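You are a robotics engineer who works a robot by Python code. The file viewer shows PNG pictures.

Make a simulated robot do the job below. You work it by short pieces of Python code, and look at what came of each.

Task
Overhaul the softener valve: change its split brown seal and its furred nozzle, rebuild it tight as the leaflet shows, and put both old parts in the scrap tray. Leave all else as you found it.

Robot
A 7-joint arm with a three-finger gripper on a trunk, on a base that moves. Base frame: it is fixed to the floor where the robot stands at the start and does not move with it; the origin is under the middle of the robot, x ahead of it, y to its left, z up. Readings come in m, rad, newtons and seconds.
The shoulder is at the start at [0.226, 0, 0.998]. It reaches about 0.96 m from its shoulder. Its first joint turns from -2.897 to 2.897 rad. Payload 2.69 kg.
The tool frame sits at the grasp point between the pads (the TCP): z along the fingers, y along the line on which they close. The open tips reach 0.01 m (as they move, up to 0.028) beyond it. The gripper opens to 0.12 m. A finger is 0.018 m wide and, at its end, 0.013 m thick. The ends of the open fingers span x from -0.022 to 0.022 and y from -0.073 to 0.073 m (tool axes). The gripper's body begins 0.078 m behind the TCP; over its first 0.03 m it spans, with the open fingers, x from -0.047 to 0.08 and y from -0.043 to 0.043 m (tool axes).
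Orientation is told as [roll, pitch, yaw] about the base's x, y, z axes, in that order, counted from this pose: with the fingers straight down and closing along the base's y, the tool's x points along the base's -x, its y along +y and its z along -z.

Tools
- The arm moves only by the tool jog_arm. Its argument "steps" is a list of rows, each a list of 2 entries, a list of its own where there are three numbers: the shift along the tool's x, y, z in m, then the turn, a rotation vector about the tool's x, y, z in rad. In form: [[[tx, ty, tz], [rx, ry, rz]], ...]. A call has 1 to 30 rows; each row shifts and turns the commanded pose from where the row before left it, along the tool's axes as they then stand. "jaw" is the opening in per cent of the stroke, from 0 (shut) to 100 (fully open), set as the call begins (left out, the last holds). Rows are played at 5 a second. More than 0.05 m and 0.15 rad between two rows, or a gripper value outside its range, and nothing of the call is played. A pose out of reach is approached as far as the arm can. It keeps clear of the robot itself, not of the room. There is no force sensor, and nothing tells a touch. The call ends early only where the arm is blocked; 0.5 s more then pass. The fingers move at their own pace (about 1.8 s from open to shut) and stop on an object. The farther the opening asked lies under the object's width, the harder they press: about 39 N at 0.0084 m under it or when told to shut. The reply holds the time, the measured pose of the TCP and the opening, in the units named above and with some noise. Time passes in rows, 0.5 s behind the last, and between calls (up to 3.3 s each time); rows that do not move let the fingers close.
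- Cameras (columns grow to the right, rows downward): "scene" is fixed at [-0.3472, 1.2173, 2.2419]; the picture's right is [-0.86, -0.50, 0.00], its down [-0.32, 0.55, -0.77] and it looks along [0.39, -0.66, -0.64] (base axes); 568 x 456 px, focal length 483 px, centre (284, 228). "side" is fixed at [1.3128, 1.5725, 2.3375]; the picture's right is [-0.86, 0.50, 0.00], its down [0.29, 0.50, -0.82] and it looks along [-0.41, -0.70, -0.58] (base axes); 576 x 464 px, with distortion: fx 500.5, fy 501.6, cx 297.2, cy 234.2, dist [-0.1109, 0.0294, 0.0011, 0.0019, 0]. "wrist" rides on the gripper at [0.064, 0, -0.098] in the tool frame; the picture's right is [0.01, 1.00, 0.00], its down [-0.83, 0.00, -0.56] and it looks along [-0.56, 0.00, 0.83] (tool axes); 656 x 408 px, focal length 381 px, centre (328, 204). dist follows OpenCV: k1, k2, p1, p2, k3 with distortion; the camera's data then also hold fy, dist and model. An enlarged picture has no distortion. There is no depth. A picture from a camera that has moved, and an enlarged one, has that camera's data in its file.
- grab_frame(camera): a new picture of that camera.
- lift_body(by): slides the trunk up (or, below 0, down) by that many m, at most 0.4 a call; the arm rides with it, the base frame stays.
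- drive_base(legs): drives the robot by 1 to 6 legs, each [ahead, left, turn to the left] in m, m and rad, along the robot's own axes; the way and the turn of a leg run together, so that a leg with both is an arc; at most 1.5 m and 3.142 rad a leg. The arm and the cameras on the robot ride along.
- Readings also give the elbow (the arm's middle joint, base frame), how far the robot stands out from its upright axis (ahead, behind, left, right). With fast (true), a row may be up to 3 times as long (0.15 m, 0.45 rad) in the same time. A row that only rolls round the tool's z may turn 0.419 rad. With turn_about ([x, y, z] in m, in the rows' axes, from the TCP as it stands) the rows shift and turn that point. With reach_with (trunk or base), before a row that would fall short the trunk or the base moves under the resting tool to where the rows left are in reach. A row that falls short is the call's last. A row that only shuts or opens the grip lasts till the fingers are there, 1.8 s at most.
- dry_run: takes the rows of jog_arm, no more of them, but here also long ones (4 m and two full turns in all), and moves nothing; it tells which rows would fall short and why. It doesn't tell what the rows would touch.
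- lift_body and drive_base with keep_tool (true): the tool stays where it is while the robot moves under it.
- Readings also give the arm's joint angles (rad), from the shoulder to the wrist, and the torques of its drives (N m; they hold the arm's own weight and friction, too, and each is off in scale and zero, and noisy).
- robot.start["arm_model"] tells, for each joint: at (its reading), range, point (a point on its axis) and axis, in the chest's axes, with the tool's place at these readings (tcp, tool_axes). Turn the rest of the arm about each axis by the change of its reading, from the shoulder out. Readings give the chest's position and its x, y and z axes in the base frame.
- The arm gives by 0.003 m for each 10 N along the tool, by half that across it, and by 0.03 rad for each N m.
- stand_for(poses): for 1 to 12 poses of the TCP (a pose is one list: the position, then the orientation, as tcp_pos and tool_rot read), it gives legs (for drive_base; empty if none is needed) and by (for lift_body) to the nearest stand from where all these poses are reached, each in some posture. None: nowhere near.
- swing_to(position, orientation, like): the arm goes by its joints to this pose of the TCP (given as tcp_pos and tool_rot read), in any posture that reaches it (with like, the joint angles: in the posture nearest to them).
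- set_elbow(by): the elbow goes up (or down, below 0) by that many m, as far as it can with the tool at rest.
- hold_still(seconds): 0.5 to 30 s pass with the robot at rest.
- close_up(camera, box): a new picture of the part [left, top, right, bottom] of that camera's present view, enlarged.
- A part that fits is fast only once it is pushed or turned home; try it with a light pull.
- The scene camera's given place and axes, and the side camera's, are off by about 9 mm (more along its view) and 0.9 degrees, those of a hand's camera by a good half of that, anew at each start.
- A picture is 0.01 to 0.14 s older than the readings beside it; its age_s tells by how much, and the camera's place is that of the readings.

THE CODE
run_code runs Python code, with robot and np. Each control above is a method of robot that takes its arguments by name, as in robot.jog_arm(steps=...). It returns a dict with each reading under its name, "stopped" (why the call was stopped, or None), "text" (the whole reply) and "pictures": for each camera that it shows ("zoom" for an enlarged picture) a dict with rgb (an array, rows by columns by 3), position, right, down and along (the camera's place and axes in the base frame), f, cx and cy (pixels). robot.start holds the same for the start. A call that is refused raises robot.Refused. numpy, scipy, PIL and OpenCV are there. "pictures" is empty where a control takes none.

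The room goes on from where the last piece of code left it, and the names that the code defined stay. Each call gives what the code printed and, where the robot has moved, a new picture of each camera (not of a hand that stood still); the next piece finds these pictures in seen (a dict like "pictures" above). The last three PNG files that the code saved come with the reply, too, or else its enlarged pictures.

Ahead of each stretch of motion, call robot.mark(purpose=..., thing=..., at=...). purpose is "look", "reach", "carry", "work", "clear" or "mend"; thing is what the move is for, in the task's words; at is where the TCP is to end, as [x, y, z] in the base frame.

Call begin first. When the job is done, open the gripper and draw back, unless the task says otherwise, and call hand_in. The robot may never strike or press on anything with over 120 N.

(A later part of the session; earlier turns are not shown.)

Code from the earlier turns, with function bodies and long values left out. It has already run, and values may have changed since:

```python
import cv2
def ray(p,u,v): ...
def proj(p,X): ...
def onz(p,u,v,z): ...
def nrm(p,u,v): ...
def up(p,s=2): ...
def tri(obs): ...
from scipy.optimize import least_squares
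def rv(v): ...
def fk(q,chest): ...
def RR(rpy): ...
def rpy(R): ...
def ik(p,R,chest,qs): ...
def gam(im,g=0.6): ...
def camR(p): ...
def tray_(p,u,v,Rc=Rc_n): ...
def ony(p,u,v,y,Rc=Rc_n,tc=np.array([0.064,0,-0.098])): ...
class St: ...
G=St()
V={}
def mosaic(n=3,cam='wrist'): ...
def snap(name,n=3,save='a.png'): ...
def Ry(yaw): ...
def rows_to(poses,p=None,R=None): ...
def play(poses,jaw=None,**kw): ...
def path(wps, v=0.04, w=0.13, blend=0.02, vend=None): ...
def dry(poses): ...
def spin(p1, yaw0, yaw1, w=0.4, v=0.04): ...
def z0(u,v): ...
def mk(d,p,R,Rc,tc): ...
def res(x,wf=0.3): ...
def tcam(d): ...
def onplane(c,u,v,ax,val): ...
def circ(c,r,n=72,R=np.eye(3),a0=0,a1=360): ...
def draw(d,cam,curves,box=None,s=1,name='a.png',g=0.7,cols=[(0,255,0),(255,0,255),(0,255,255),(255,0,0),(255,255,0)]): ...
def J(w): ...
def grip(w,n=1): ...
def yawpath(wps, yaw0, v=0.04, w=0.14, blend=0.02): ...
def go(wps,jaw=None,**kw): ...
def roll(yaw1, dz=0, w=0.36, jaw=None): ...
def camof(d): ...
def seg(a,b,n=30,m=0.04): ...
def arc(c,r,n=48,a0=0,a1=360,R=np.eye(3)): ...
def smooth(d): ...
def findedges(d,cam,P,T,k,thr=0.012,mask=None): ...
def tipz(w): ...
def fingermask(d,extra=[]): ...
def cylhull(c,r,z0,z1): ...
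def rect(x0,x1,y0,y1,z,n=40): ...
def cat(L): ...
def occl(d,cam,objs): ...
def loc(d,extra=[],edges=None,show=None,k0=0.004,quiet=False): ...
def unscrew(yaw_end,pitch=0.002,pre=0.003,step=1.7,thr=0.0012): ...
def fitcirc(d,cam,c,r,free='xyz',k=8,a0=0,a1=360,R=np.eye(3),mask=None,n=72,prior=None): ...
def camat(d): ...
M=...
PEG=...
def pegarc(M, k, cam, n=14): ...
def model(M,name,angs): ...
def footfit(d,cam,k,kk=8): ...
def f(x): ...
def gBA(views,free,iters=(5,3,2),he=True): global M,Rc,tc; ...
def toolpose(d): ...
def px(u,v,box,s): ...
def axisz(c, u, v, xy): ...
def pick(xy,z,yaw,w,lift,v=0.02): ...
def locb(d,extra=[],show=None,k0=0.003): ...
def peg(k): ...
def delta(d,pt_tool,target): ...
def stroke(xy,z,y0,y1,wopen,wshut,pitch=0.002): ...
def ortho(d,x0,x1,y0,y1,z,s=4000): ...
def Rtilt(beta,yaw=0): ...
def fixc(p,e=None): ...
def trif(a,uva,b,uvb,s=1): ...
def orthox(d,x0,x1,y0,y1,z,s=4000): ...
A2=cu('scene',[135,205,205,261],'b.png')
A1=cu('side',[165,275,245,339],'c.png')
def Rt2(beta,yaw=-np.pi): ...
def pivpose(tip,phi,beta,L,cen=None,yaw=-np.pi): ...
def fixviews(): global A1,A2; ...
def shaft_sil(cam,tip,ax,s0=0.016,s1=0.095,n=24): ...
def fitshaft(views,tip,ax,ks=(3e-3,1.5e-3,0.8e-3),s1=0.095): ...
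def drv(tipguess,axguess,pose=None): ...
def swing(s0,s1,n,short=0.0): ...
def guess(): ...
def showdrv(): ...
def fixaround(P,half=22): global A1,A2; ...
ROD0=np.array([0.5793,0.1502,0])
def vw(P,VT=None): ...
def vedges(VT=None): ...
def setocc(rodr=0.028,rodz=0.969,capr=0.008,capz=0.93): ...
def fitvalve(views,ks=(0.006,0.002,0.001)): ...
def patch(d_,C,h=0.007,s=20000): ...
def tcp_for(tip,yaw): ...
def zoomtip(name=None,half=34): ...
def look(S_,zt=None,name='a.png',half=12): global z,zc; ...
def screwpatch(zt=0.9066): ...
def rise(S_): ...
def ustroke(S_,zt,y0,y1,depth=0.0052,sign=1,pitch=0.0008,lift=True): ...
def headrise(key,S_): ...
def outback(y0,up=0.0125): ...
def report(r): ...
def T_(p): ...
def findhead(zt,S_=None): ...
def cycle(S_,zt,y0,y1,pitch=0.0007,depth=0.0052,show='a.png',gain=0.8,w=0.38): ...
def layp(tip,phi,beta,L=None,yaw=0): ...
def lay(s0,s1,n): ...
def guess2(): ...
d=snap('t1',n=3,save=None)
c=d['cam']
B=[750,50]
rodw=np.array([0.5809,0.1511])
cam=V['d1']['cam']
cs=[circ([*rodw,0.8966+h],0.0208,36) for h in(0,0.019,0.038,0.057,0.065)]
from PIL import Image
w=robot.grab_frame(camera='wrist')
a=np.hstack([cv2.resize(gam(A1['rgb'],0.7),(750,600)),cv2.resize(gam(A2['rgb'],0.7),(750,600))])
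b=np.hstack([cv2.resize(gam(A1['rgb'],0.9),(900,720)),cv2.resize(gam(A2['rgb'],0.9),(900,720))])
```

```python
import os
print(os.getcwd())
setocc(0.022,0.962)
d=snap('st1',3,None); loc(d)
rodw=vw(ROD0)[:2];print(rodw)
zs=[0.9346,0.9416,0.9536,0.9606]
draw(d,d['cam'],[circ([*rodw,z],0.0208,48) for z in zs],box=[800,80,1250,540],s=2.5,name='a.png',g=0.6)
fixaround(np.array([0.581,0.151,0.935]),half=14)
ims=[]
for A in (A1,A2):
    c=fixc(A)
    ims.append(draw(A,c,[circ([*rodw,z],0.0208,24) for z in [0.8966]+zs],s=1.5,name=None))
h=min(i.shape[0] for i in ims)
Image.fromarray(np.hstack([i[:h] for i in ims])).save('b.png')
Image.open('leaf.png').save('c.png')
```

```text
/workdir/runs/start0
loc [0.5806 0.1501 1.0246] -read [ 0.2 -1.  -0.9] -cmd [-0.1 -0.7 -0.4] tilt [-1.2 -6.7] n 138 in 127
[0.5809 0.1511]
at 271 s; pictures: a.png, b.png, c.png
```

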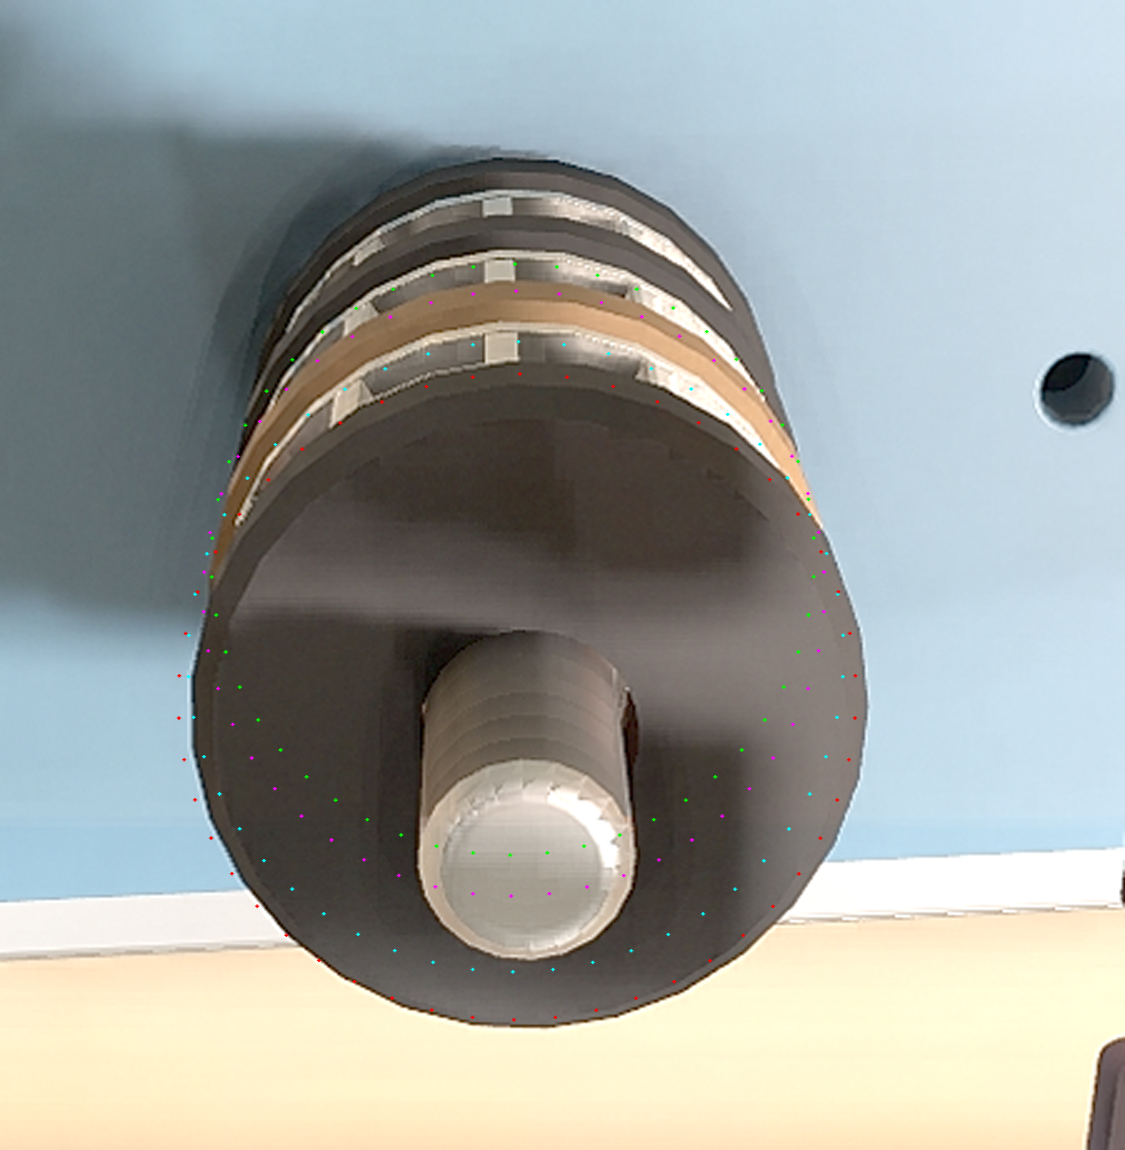

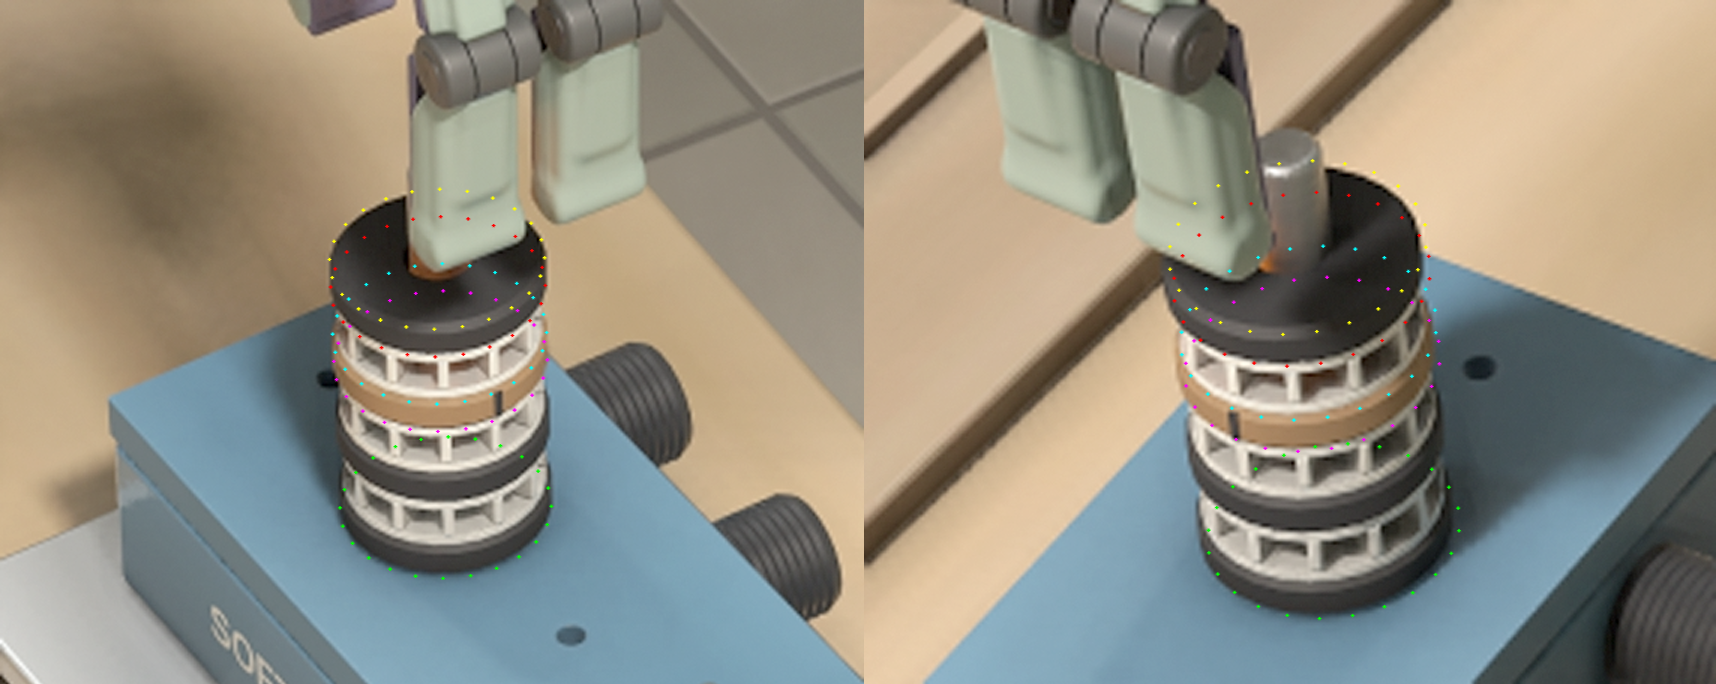

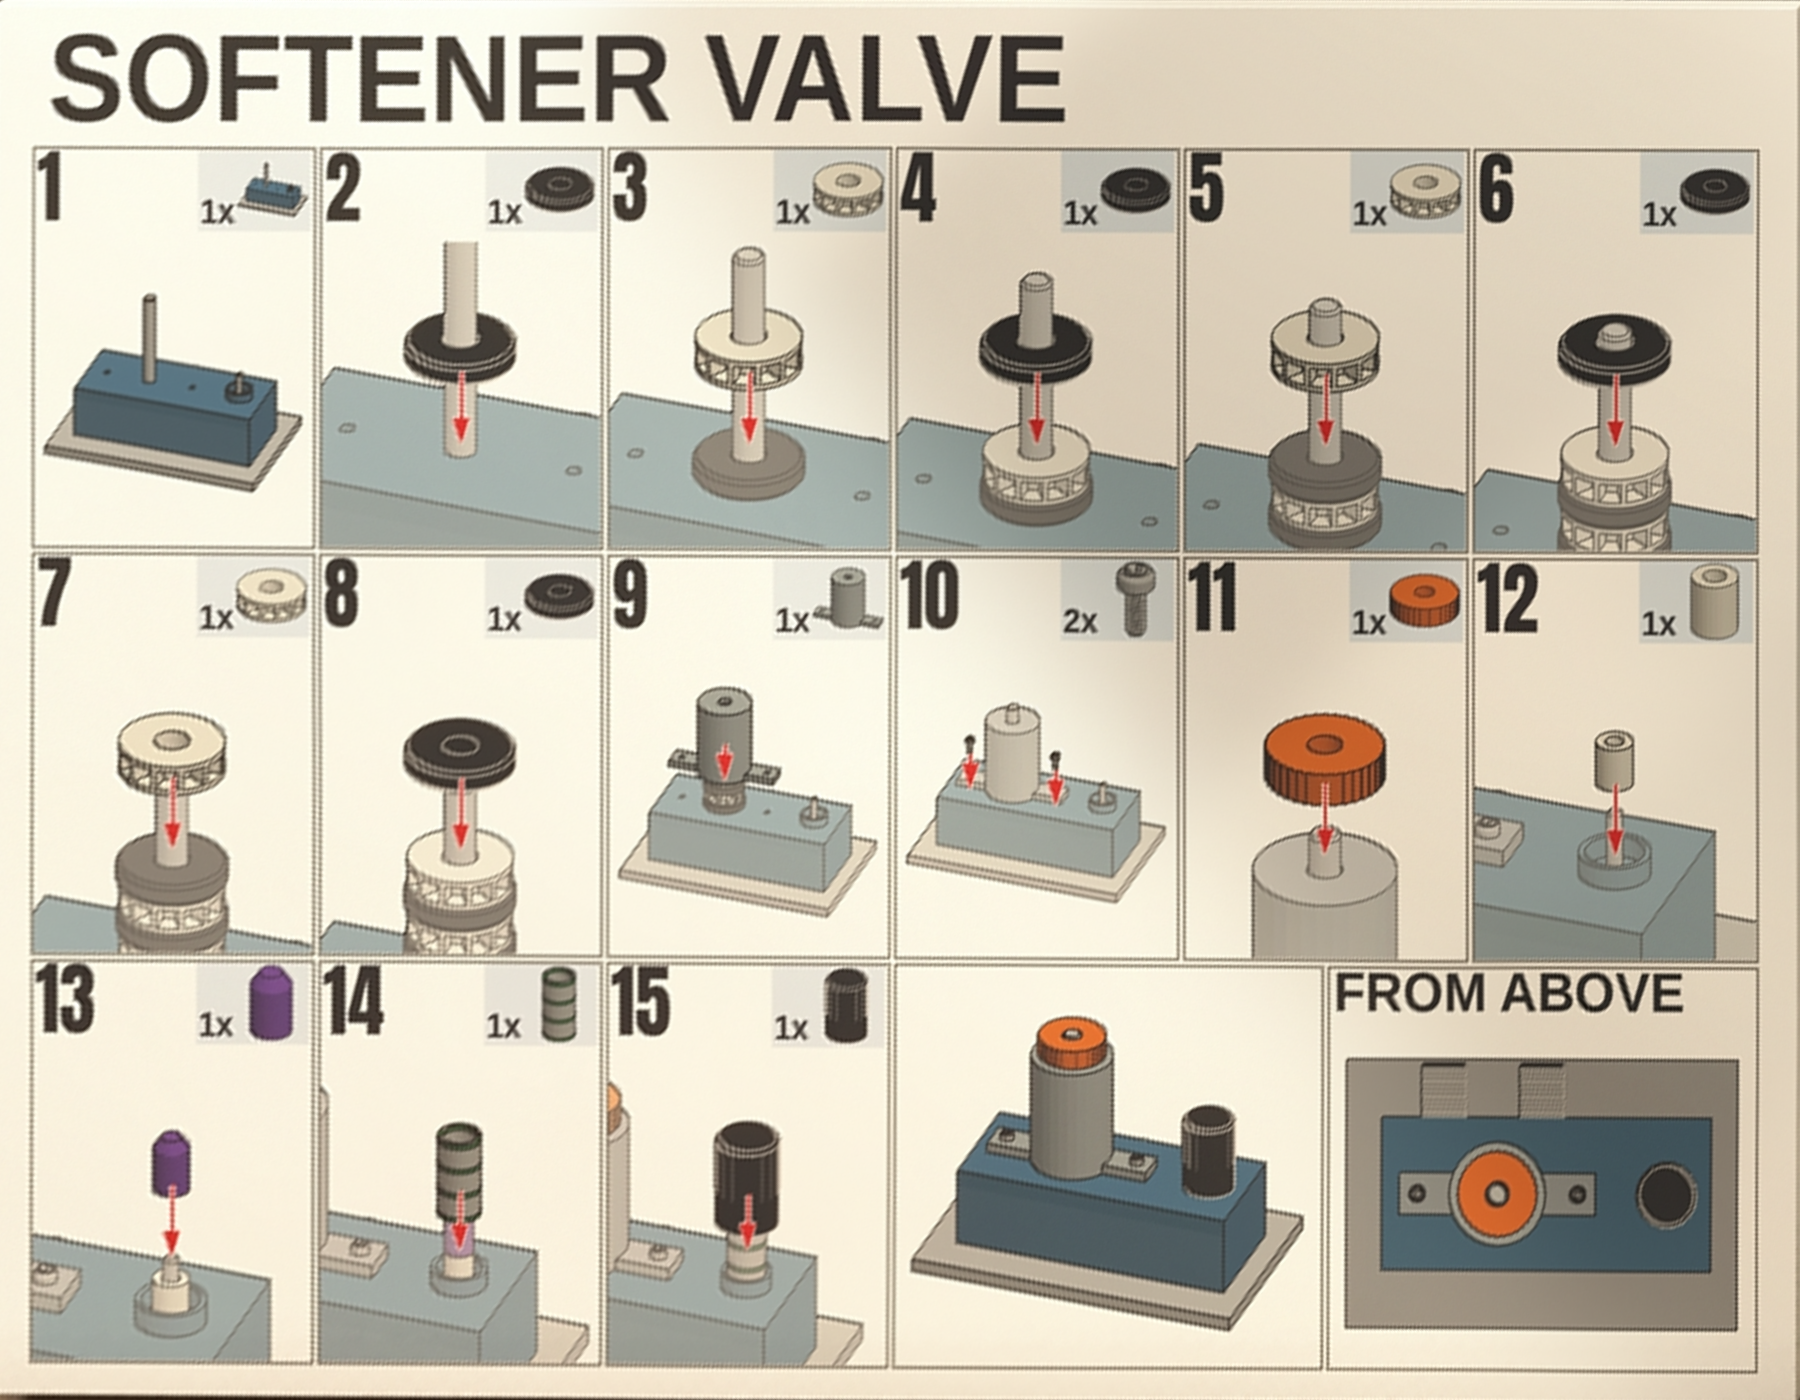

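```python
cam=d['cam']
x,n1,n2=fitcirc(d,cam,[0.5815,0.152,0.9595],0.0208,'xyr',k=10,a0=-80,a1=80);print('seal front',x,n1,n2)
xa,n1,n2=fitcirc(d,cam,[0.5815,0.152,0.9595],0.0208,'xy',k=10,a0=-100,a1=100);print('seal front',xa,n1,n2)
x2,n1,n2=fitcirc(d,cam,[0.5815,0.152,0.9546],0.0208,'xy',k=6,a0=110,a1=250);print('seal rear',x2,n1,n2)
x3,n1,n2=fitcirc(d,cam,[0.5815,0.152,0.981],0.006,'xyr',k=8);print('rod',x3,n1,n2)
x4,n1,n2=fitcirc(d,cam,[0.5815,0.152,0.981],0.006,'xyz',k=8);print('rod',x4,n1,n2)
draw(d,cam,[circ(x[:3],x[3],48),circ(x2[:3],x2[3],48),circ(x3[:3],x3[3],24)],box=[800,80,1250,540],s=2.5,name='a.png',g=0.6)
```

```text
seal front [0.582  0.1519 0.9595 0.0209] 72 72
seal front [0.5821 0.1519 0.9595 0.0208] 66 72
seal rear [0.5818 0.1519 0.9546 0.0208] 59 72
rod [0.5813 0.1514 0.981  0.006 ] 68 72
rod [0.5813 0.1514 0.981  0.006 ] 68 72
at 271 s; pictures: a.png
```

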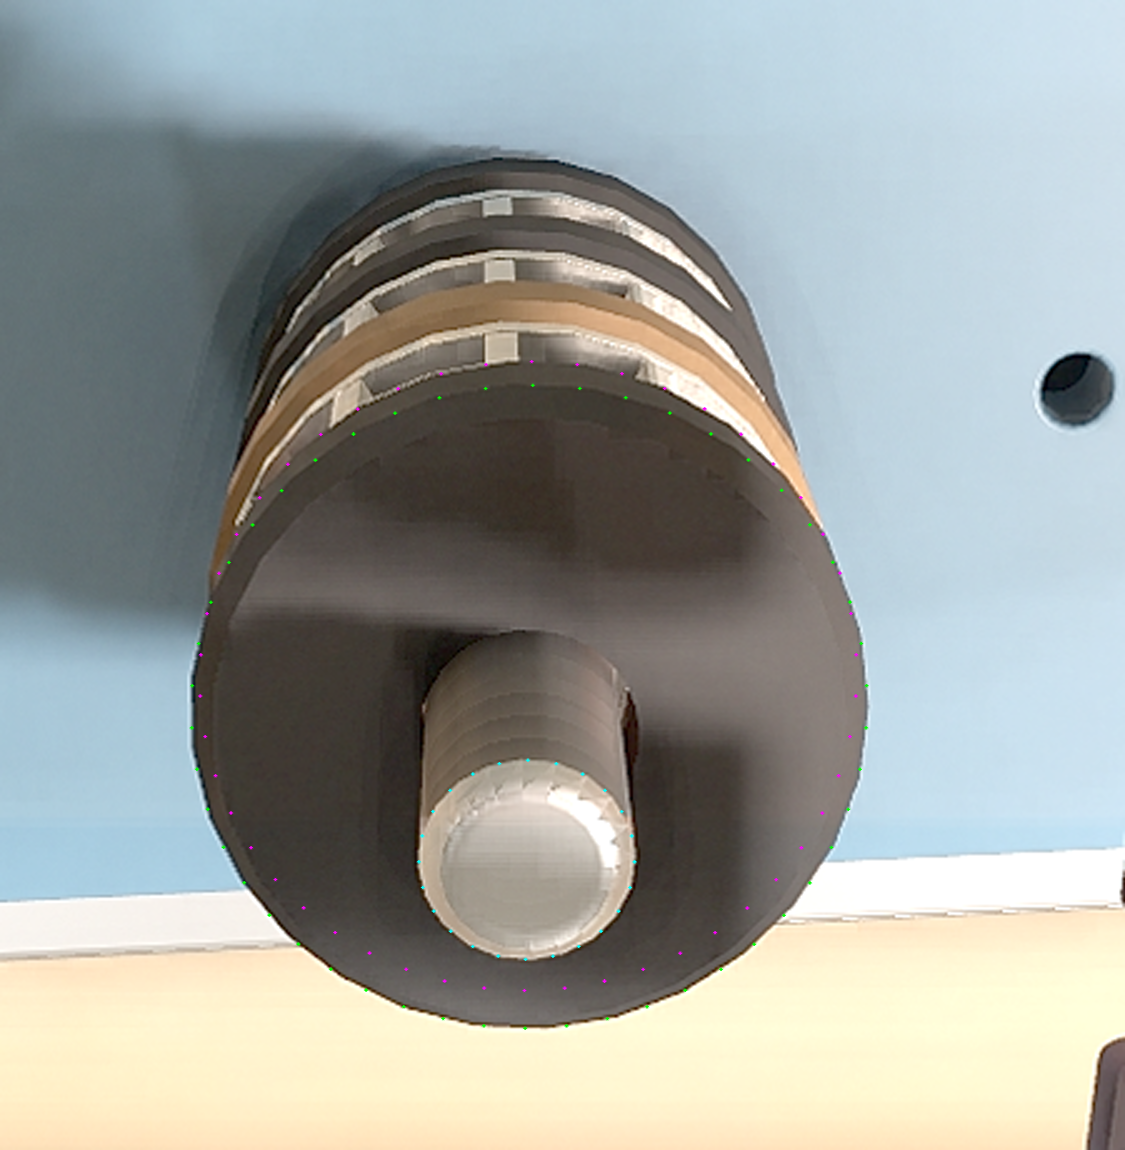

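```python
rodw=np.array([0.5813,0.1514])
robot.mark(purpose='reach',thing='top black seal',at=[0.5814,0.1523,0.9845])
go([([0.5814,0.1523,0.9845],0,0.02)],jaw=0.054)
def side2(P,curves,half=14,name='b.png',s=1.5):
    fixaround(np.array(P),half=half);ims=[draw(A,fixc(A),curves,s=s,name=None) for A in (A1,A2)]
    h=min(i.shape[0] for i in ims);Image.fromarray(np.hstack([i[:h] for i in ims])).save(name)
d=snap('st2',3,None); loc(d)
print(delta(d,[0,0,0.03],[*rodw,0.9541]))
cam=d['cam']
x3,n1,n2=fitcirc(d,cam,[*rodw,0.981],0.006,'xyz',k=12);print('rod',x3,n1,n2)
draw(d,cam,[circ([*rodw,0.9595],0.0208,48),circ(x3[:3],x3[3],24)],box=[400,100,1600,1000],s=1,name='a.png',g=0.6)
side2([0.581,0.151,0.95],[])
```

```text
t 272.0 tcp [0.5814, 0.1526, 0.9841] w 0.0536 err [ 0.   0.3 -0.4] [-6  3  2] q6,7 [1.649, -1.408] tq [10.63, 5.35, -5.38, -0.02, -0.1, -0.07] 
loc [0.5822 0.1534 0.9827] -read [ 0.8  0.8 -1.4] -cmd [ 0.8  1.1 -1.8] tilt [-2.6 -6.4] n 126 in 109
part [0.5821 0.1532 0.9527] need [-0.8 -1.8  1.4]
[-0.0008 -0.0018  0.0014]
rod [0.5815 0.1526 0.9794 0.006 ] 70 72
at 272 s; pictures: scene, wrist, side, a.png, b.png
```

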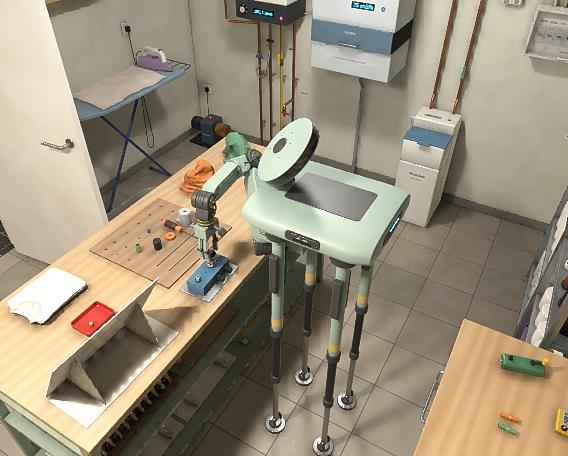

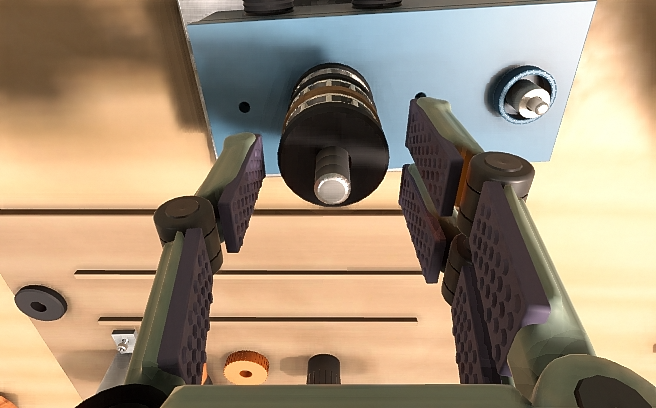

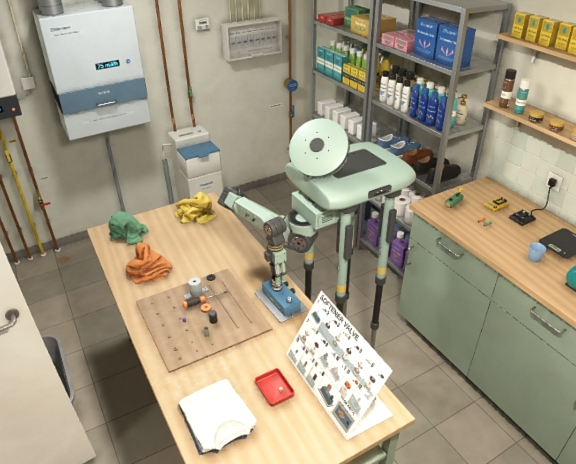

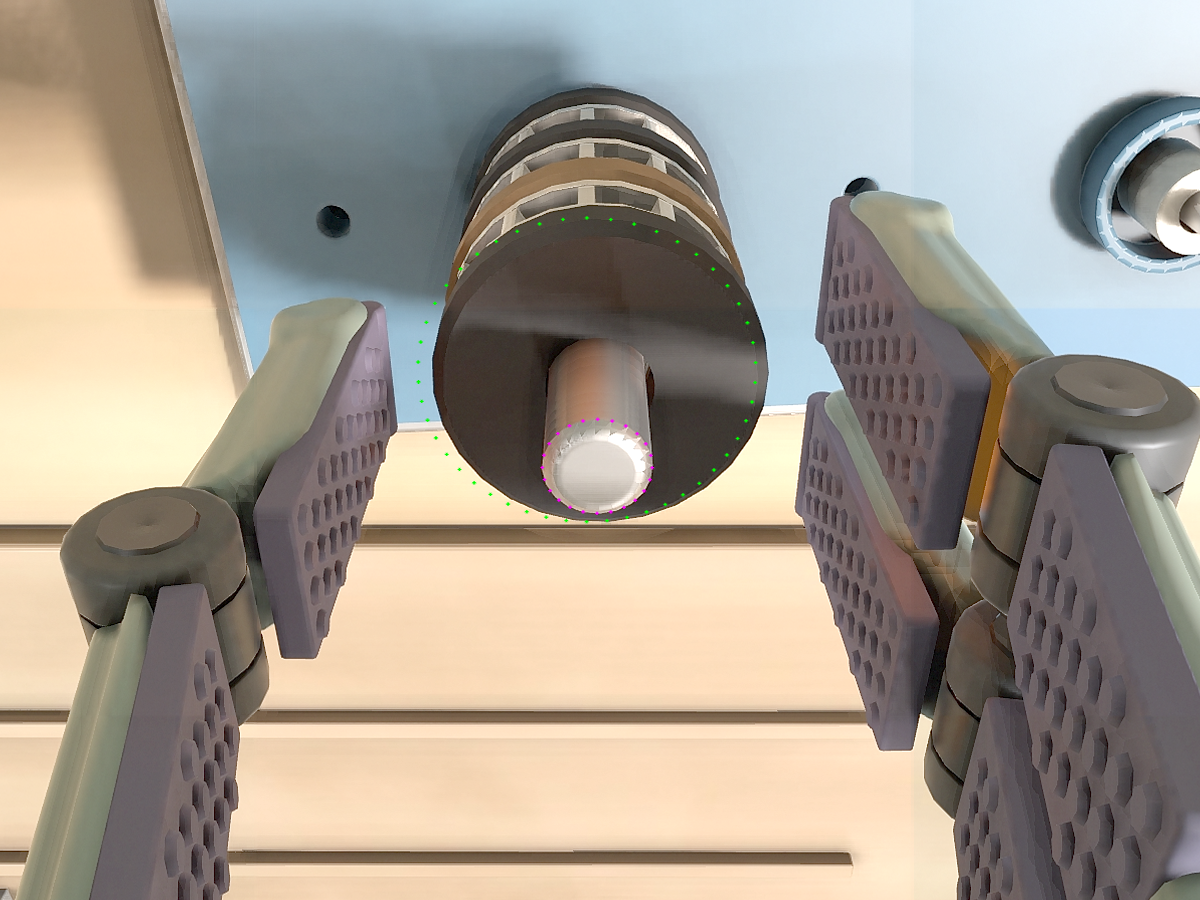

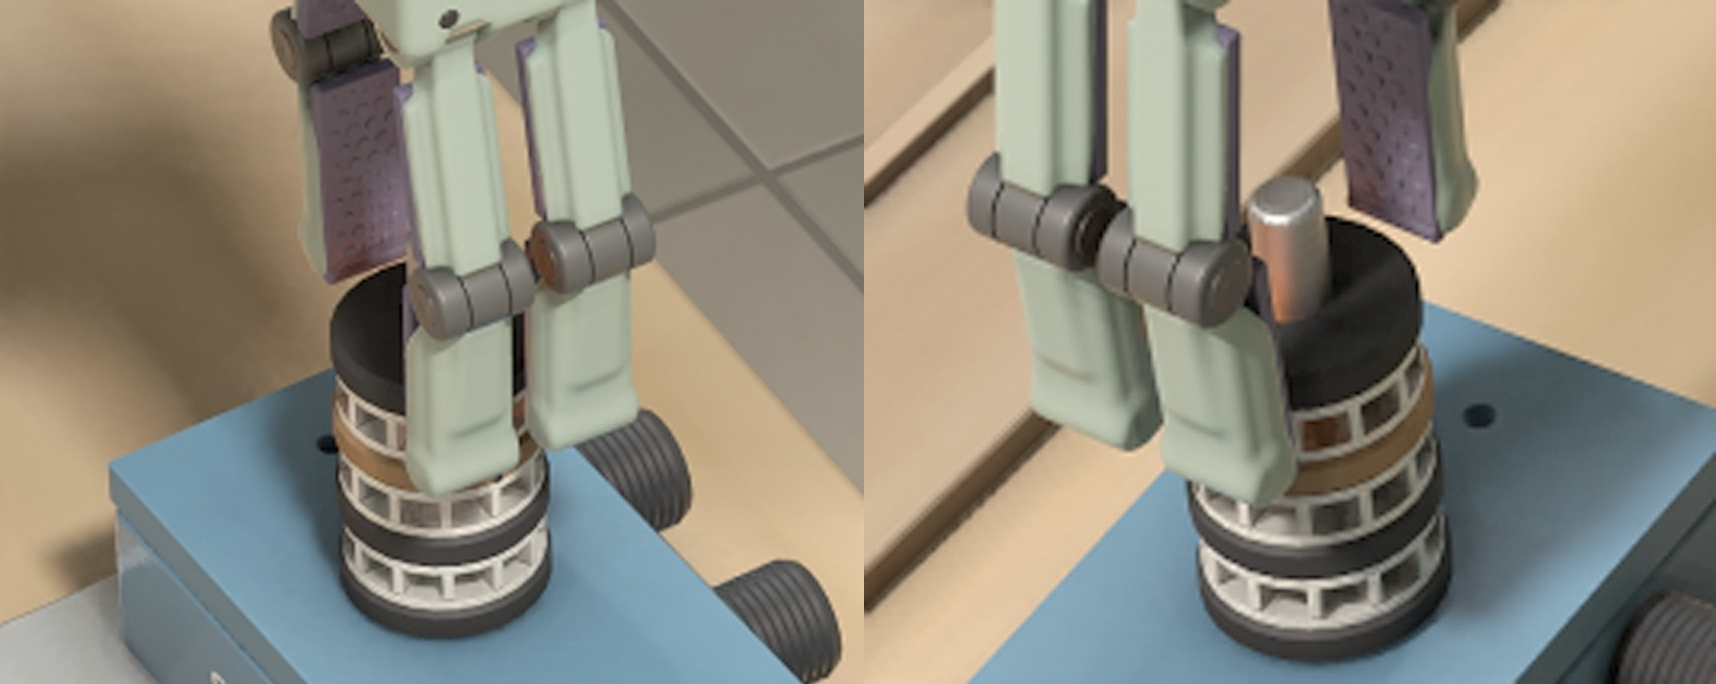

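```python
robot.mark(purpose='carry',thing='top black seal',at=[0.776,0.19,0.878])
grip(0.0355)
go([([0.5814,0.1521,0.995],0,0.006),([0.5814,0.1521,1.022],0,0.02)])
def sealh(z0=0.022,z1=0.032,r=0.022): return cylhull([0,0],r,z0,z1)
d=snap('s1',3,None); loc(d,[sealh()])
tc_=tcam(d)
draw(d,tc_,[circ([0,0,0.0245],0.0208,48),circ([0,0,0.0235],0.0067,24)],box=[600,100,1400,800],s=1.3,name='a.png',g=0.6)
side2([0.581,0.151,0.975],[],half=16)
```

```text
t 273.0 tcp [0.5814, 0.1524, 0.9843] w 0.041 err [ 0.   0.1 -0.2] [-6  1  0] q6,7 [1.649, -1.408] tq [10.84, 4.98, -4.79, -0.04, -0.19, -0.04] 
t 274.5 tcp [0.5811, 0.152, 1.0225] w 0.041 err [-0.3 -0.1  0.5] [-6  3  0] q6,7 [1.714, -1.431] tq [10.8, 4.77, -5.27, -0.14, -0.05, -0.06] 
loc [0.5816 0.1512 1.0223] -read [ 0.5 -0.8 -0.2] -cmd [ 0.2 -0.9  0.3] tilt [-3.4 -6.7] n 125 in 121
at 274 s; pictures: scene, wrist, side, a.png, b.png
```

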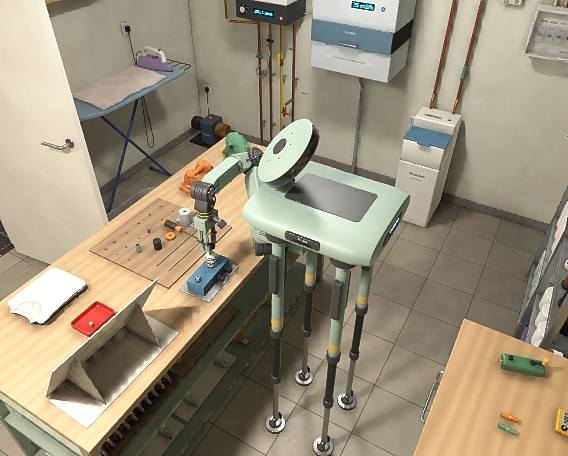

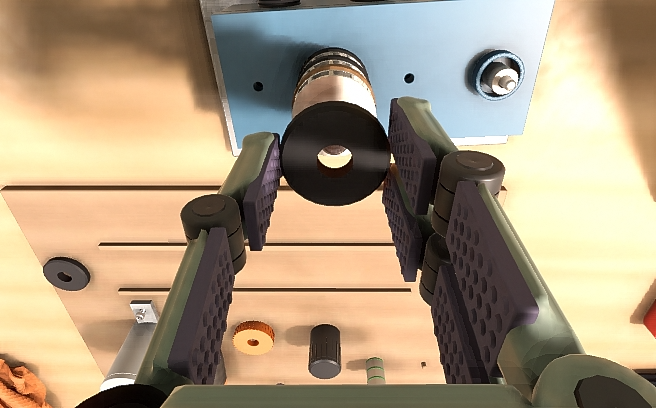

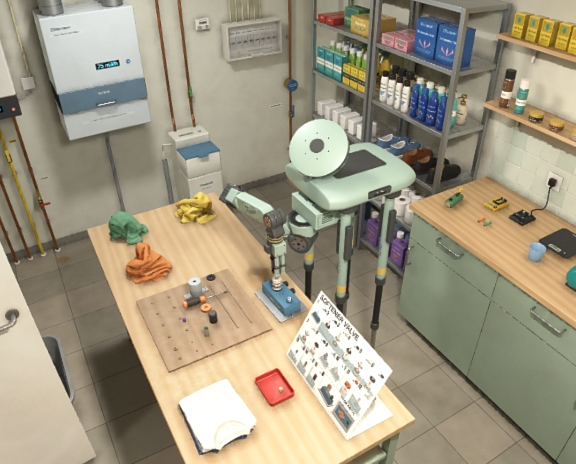

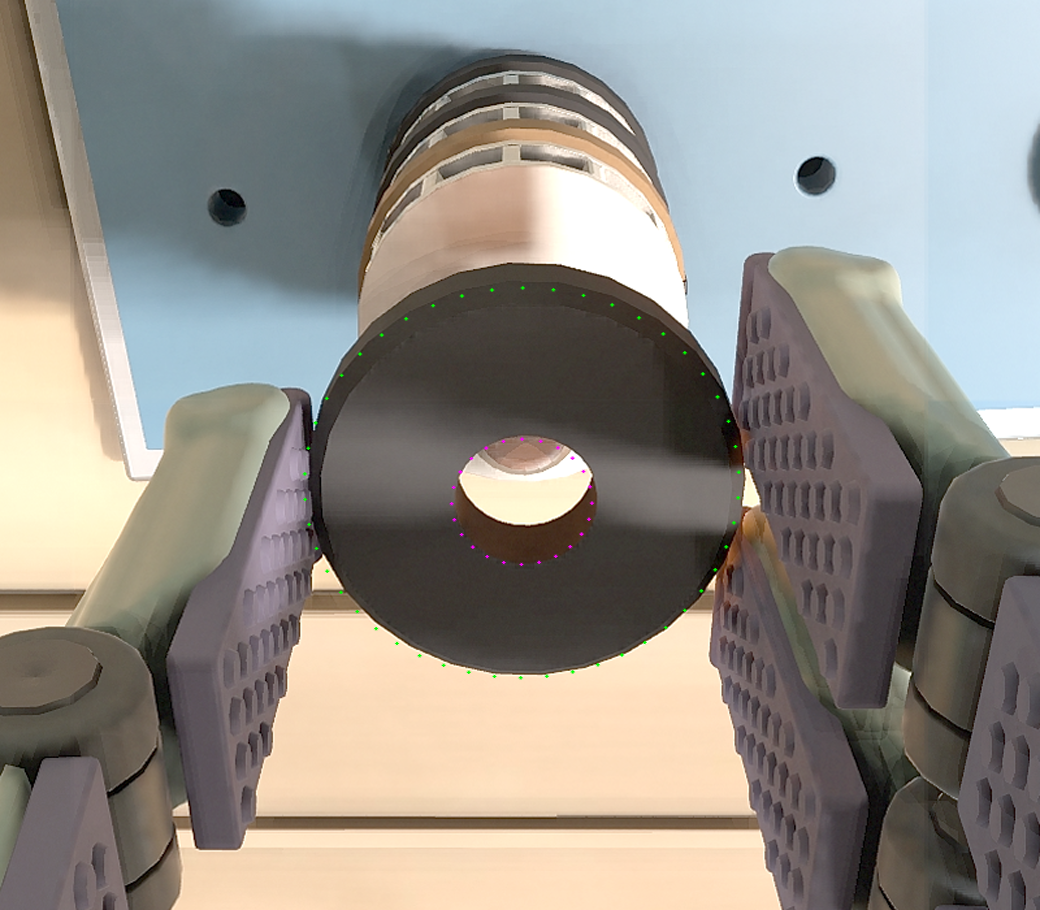

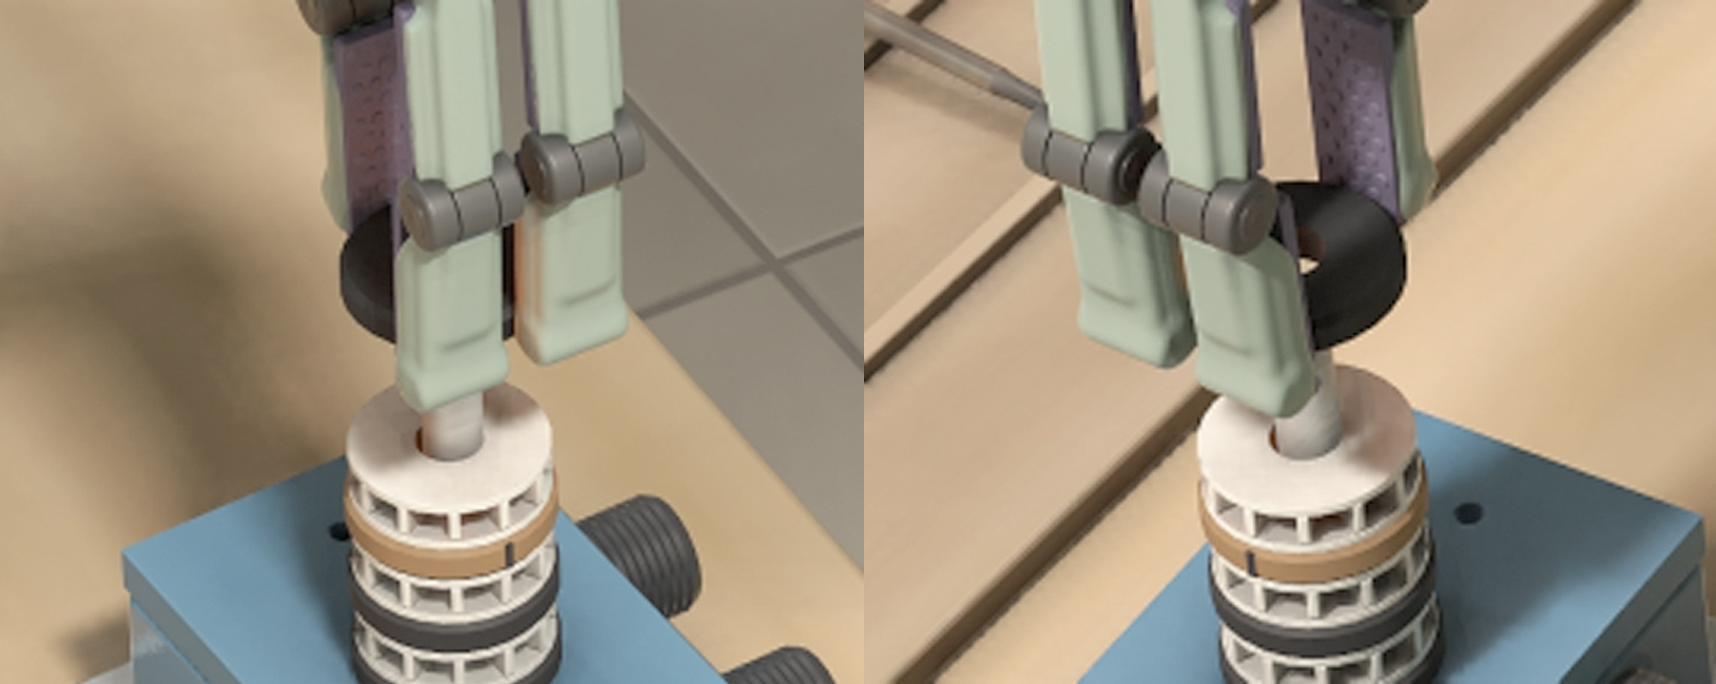

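```python
def ringedges(x,R=0.0208,rh=0.0067,T=0.007,ch=0.001,up=-1,near=0):
    # x=(cx,cy,ztop,rx,ry); up=-1: tool frame (z grows downward); near: azimuth (deg) of the camera side
    Rm=rv([x[3],x[4],0]);c=np.array(x[:3]);n=Rm@[0,0,-up]
    return [arc(c+n*ch,R,40,near+115,near+245,Rm),arc(c+n*(T-ch),R,40,near-62,near+62,Rm),arc(c,rh,24,near-80,near+80,Rm),arc(c,rh,24,near+110,near+250,Rm),arc(c+n*T,rh,16,near+125,near+235,Rm)]
def fitring(d,cam,x0,ks=(12,6,3),tiltp=0.03,mask=None,use=(0,1,2,3,4),**kw):
    x=np.array(x0,float)
    E=lambda x:cat([e for i,e in enumerate(ringedges(x,**kw)) if i in use])
    for k in ks:
        P,T=E(x);q,nn,ok=findedges(d,cam,P,T,k,mask=mask)
        def f(y):
            e=((proj(cam,E(y)[0])-q)*nn).sum(1)[ok]/0.7
            return np.r_[np.sign(e)*np.sqrt(2*np.log1p(e*e/2)),y[3:]/tiltp]
        s=least_squares(f,x,x_scale=[1e-3,1e-3,1e-3,1e-2,1e-2]);x=s.x
    print('ring',np.round(x,4),'in',(abs(s.fun[:-2])<1).sum(),'of',ok.sum())
    return x,E(x)[0]
x,P=fitring(d,tc_,[0.0005,0.0003,0.0235,0,0])
draw(d,tc_,[P],box=[800,250,1250,680],s=2,name='a.png',g=0.6)
SEAL1=x
print(dry([(np.array([0.776,0.19,0.878]),Ry(0))]))
```

```text
ring [ 0.001   0.0004  0.0222 -0.0066  0.02  ] in 113 of 144
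every row is in reach
None
at 274 s; pictures: scene, wrist, side, a.png
```

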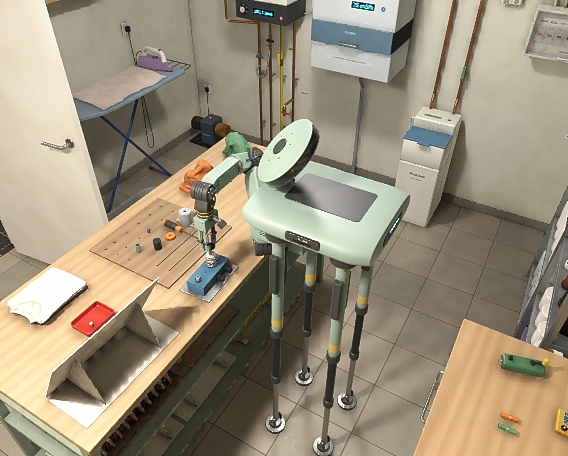

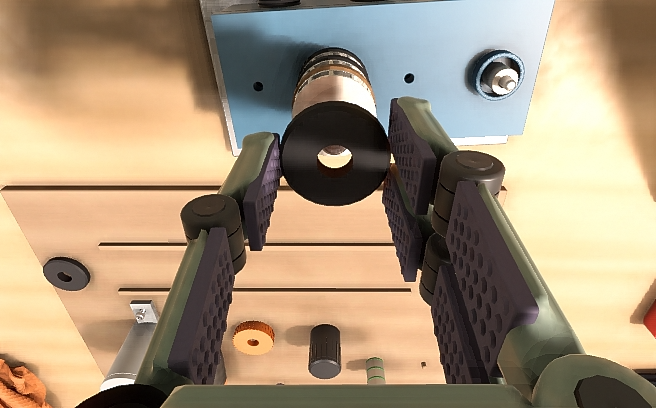

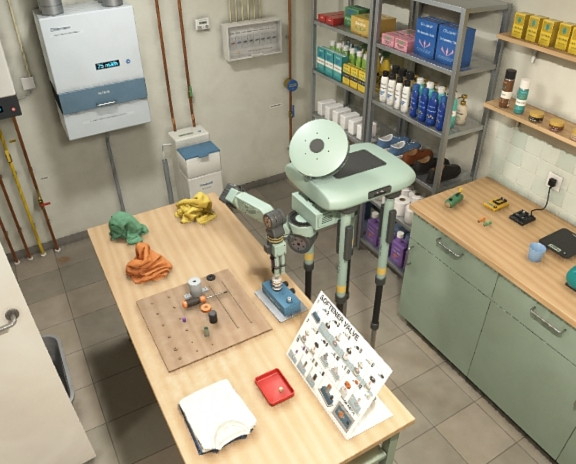

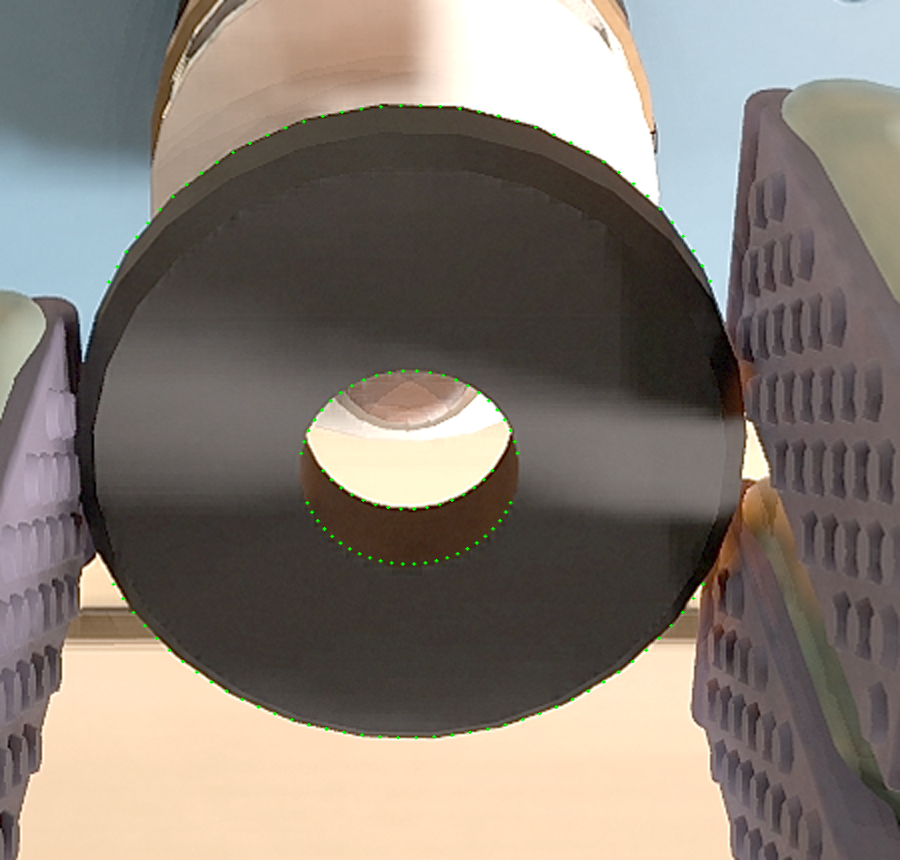

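```python
robot.mark(purpose='carry',thing='top black seal',at=[0.776,0.19,0.8785])
go([([0.64,0.163,1.02],0),([0.776,0.19,0.915],0),([0.776,0.19,0.89],0,0.02),([0.776,0.19,0.8785],0,0.008)],v=0.045)
d=snap('s2',3,None); 
try: locb(d,[sealh()])
except Exception as e: print(e)
x,P=fitring(d,tcam(d),SEAL1)
draw(d,tcam(d),[P],box=[400,100,1600,1000],s=1,name='a.png',g=0.7)
side2([0.776,0.19,0.86],[],half=16)
```

```text
t 276.6 tcp [0.775, 0.1894, 0.879] w 0.0411 err [-1.  -0.6  0.5] [-1  0  1] q6,7 [1.58, -1.749] tq [16.09, 8.92, -1.61, 0.04, -0.08, -0.03] 
loc [0.7752 0.1891 0.8783] -read [ 0.2 -0.3 -0.7] -cmd [-0.8 -0.9 -0.2] tilt [ 0.5 -0.7] n 0 in 0
ring [ 0.0002  0.0004  0.0218 -0.0074  0.0154] in 96 of 141
at 277 s; pictures: scene, wrist, side, a.png, b.png
```

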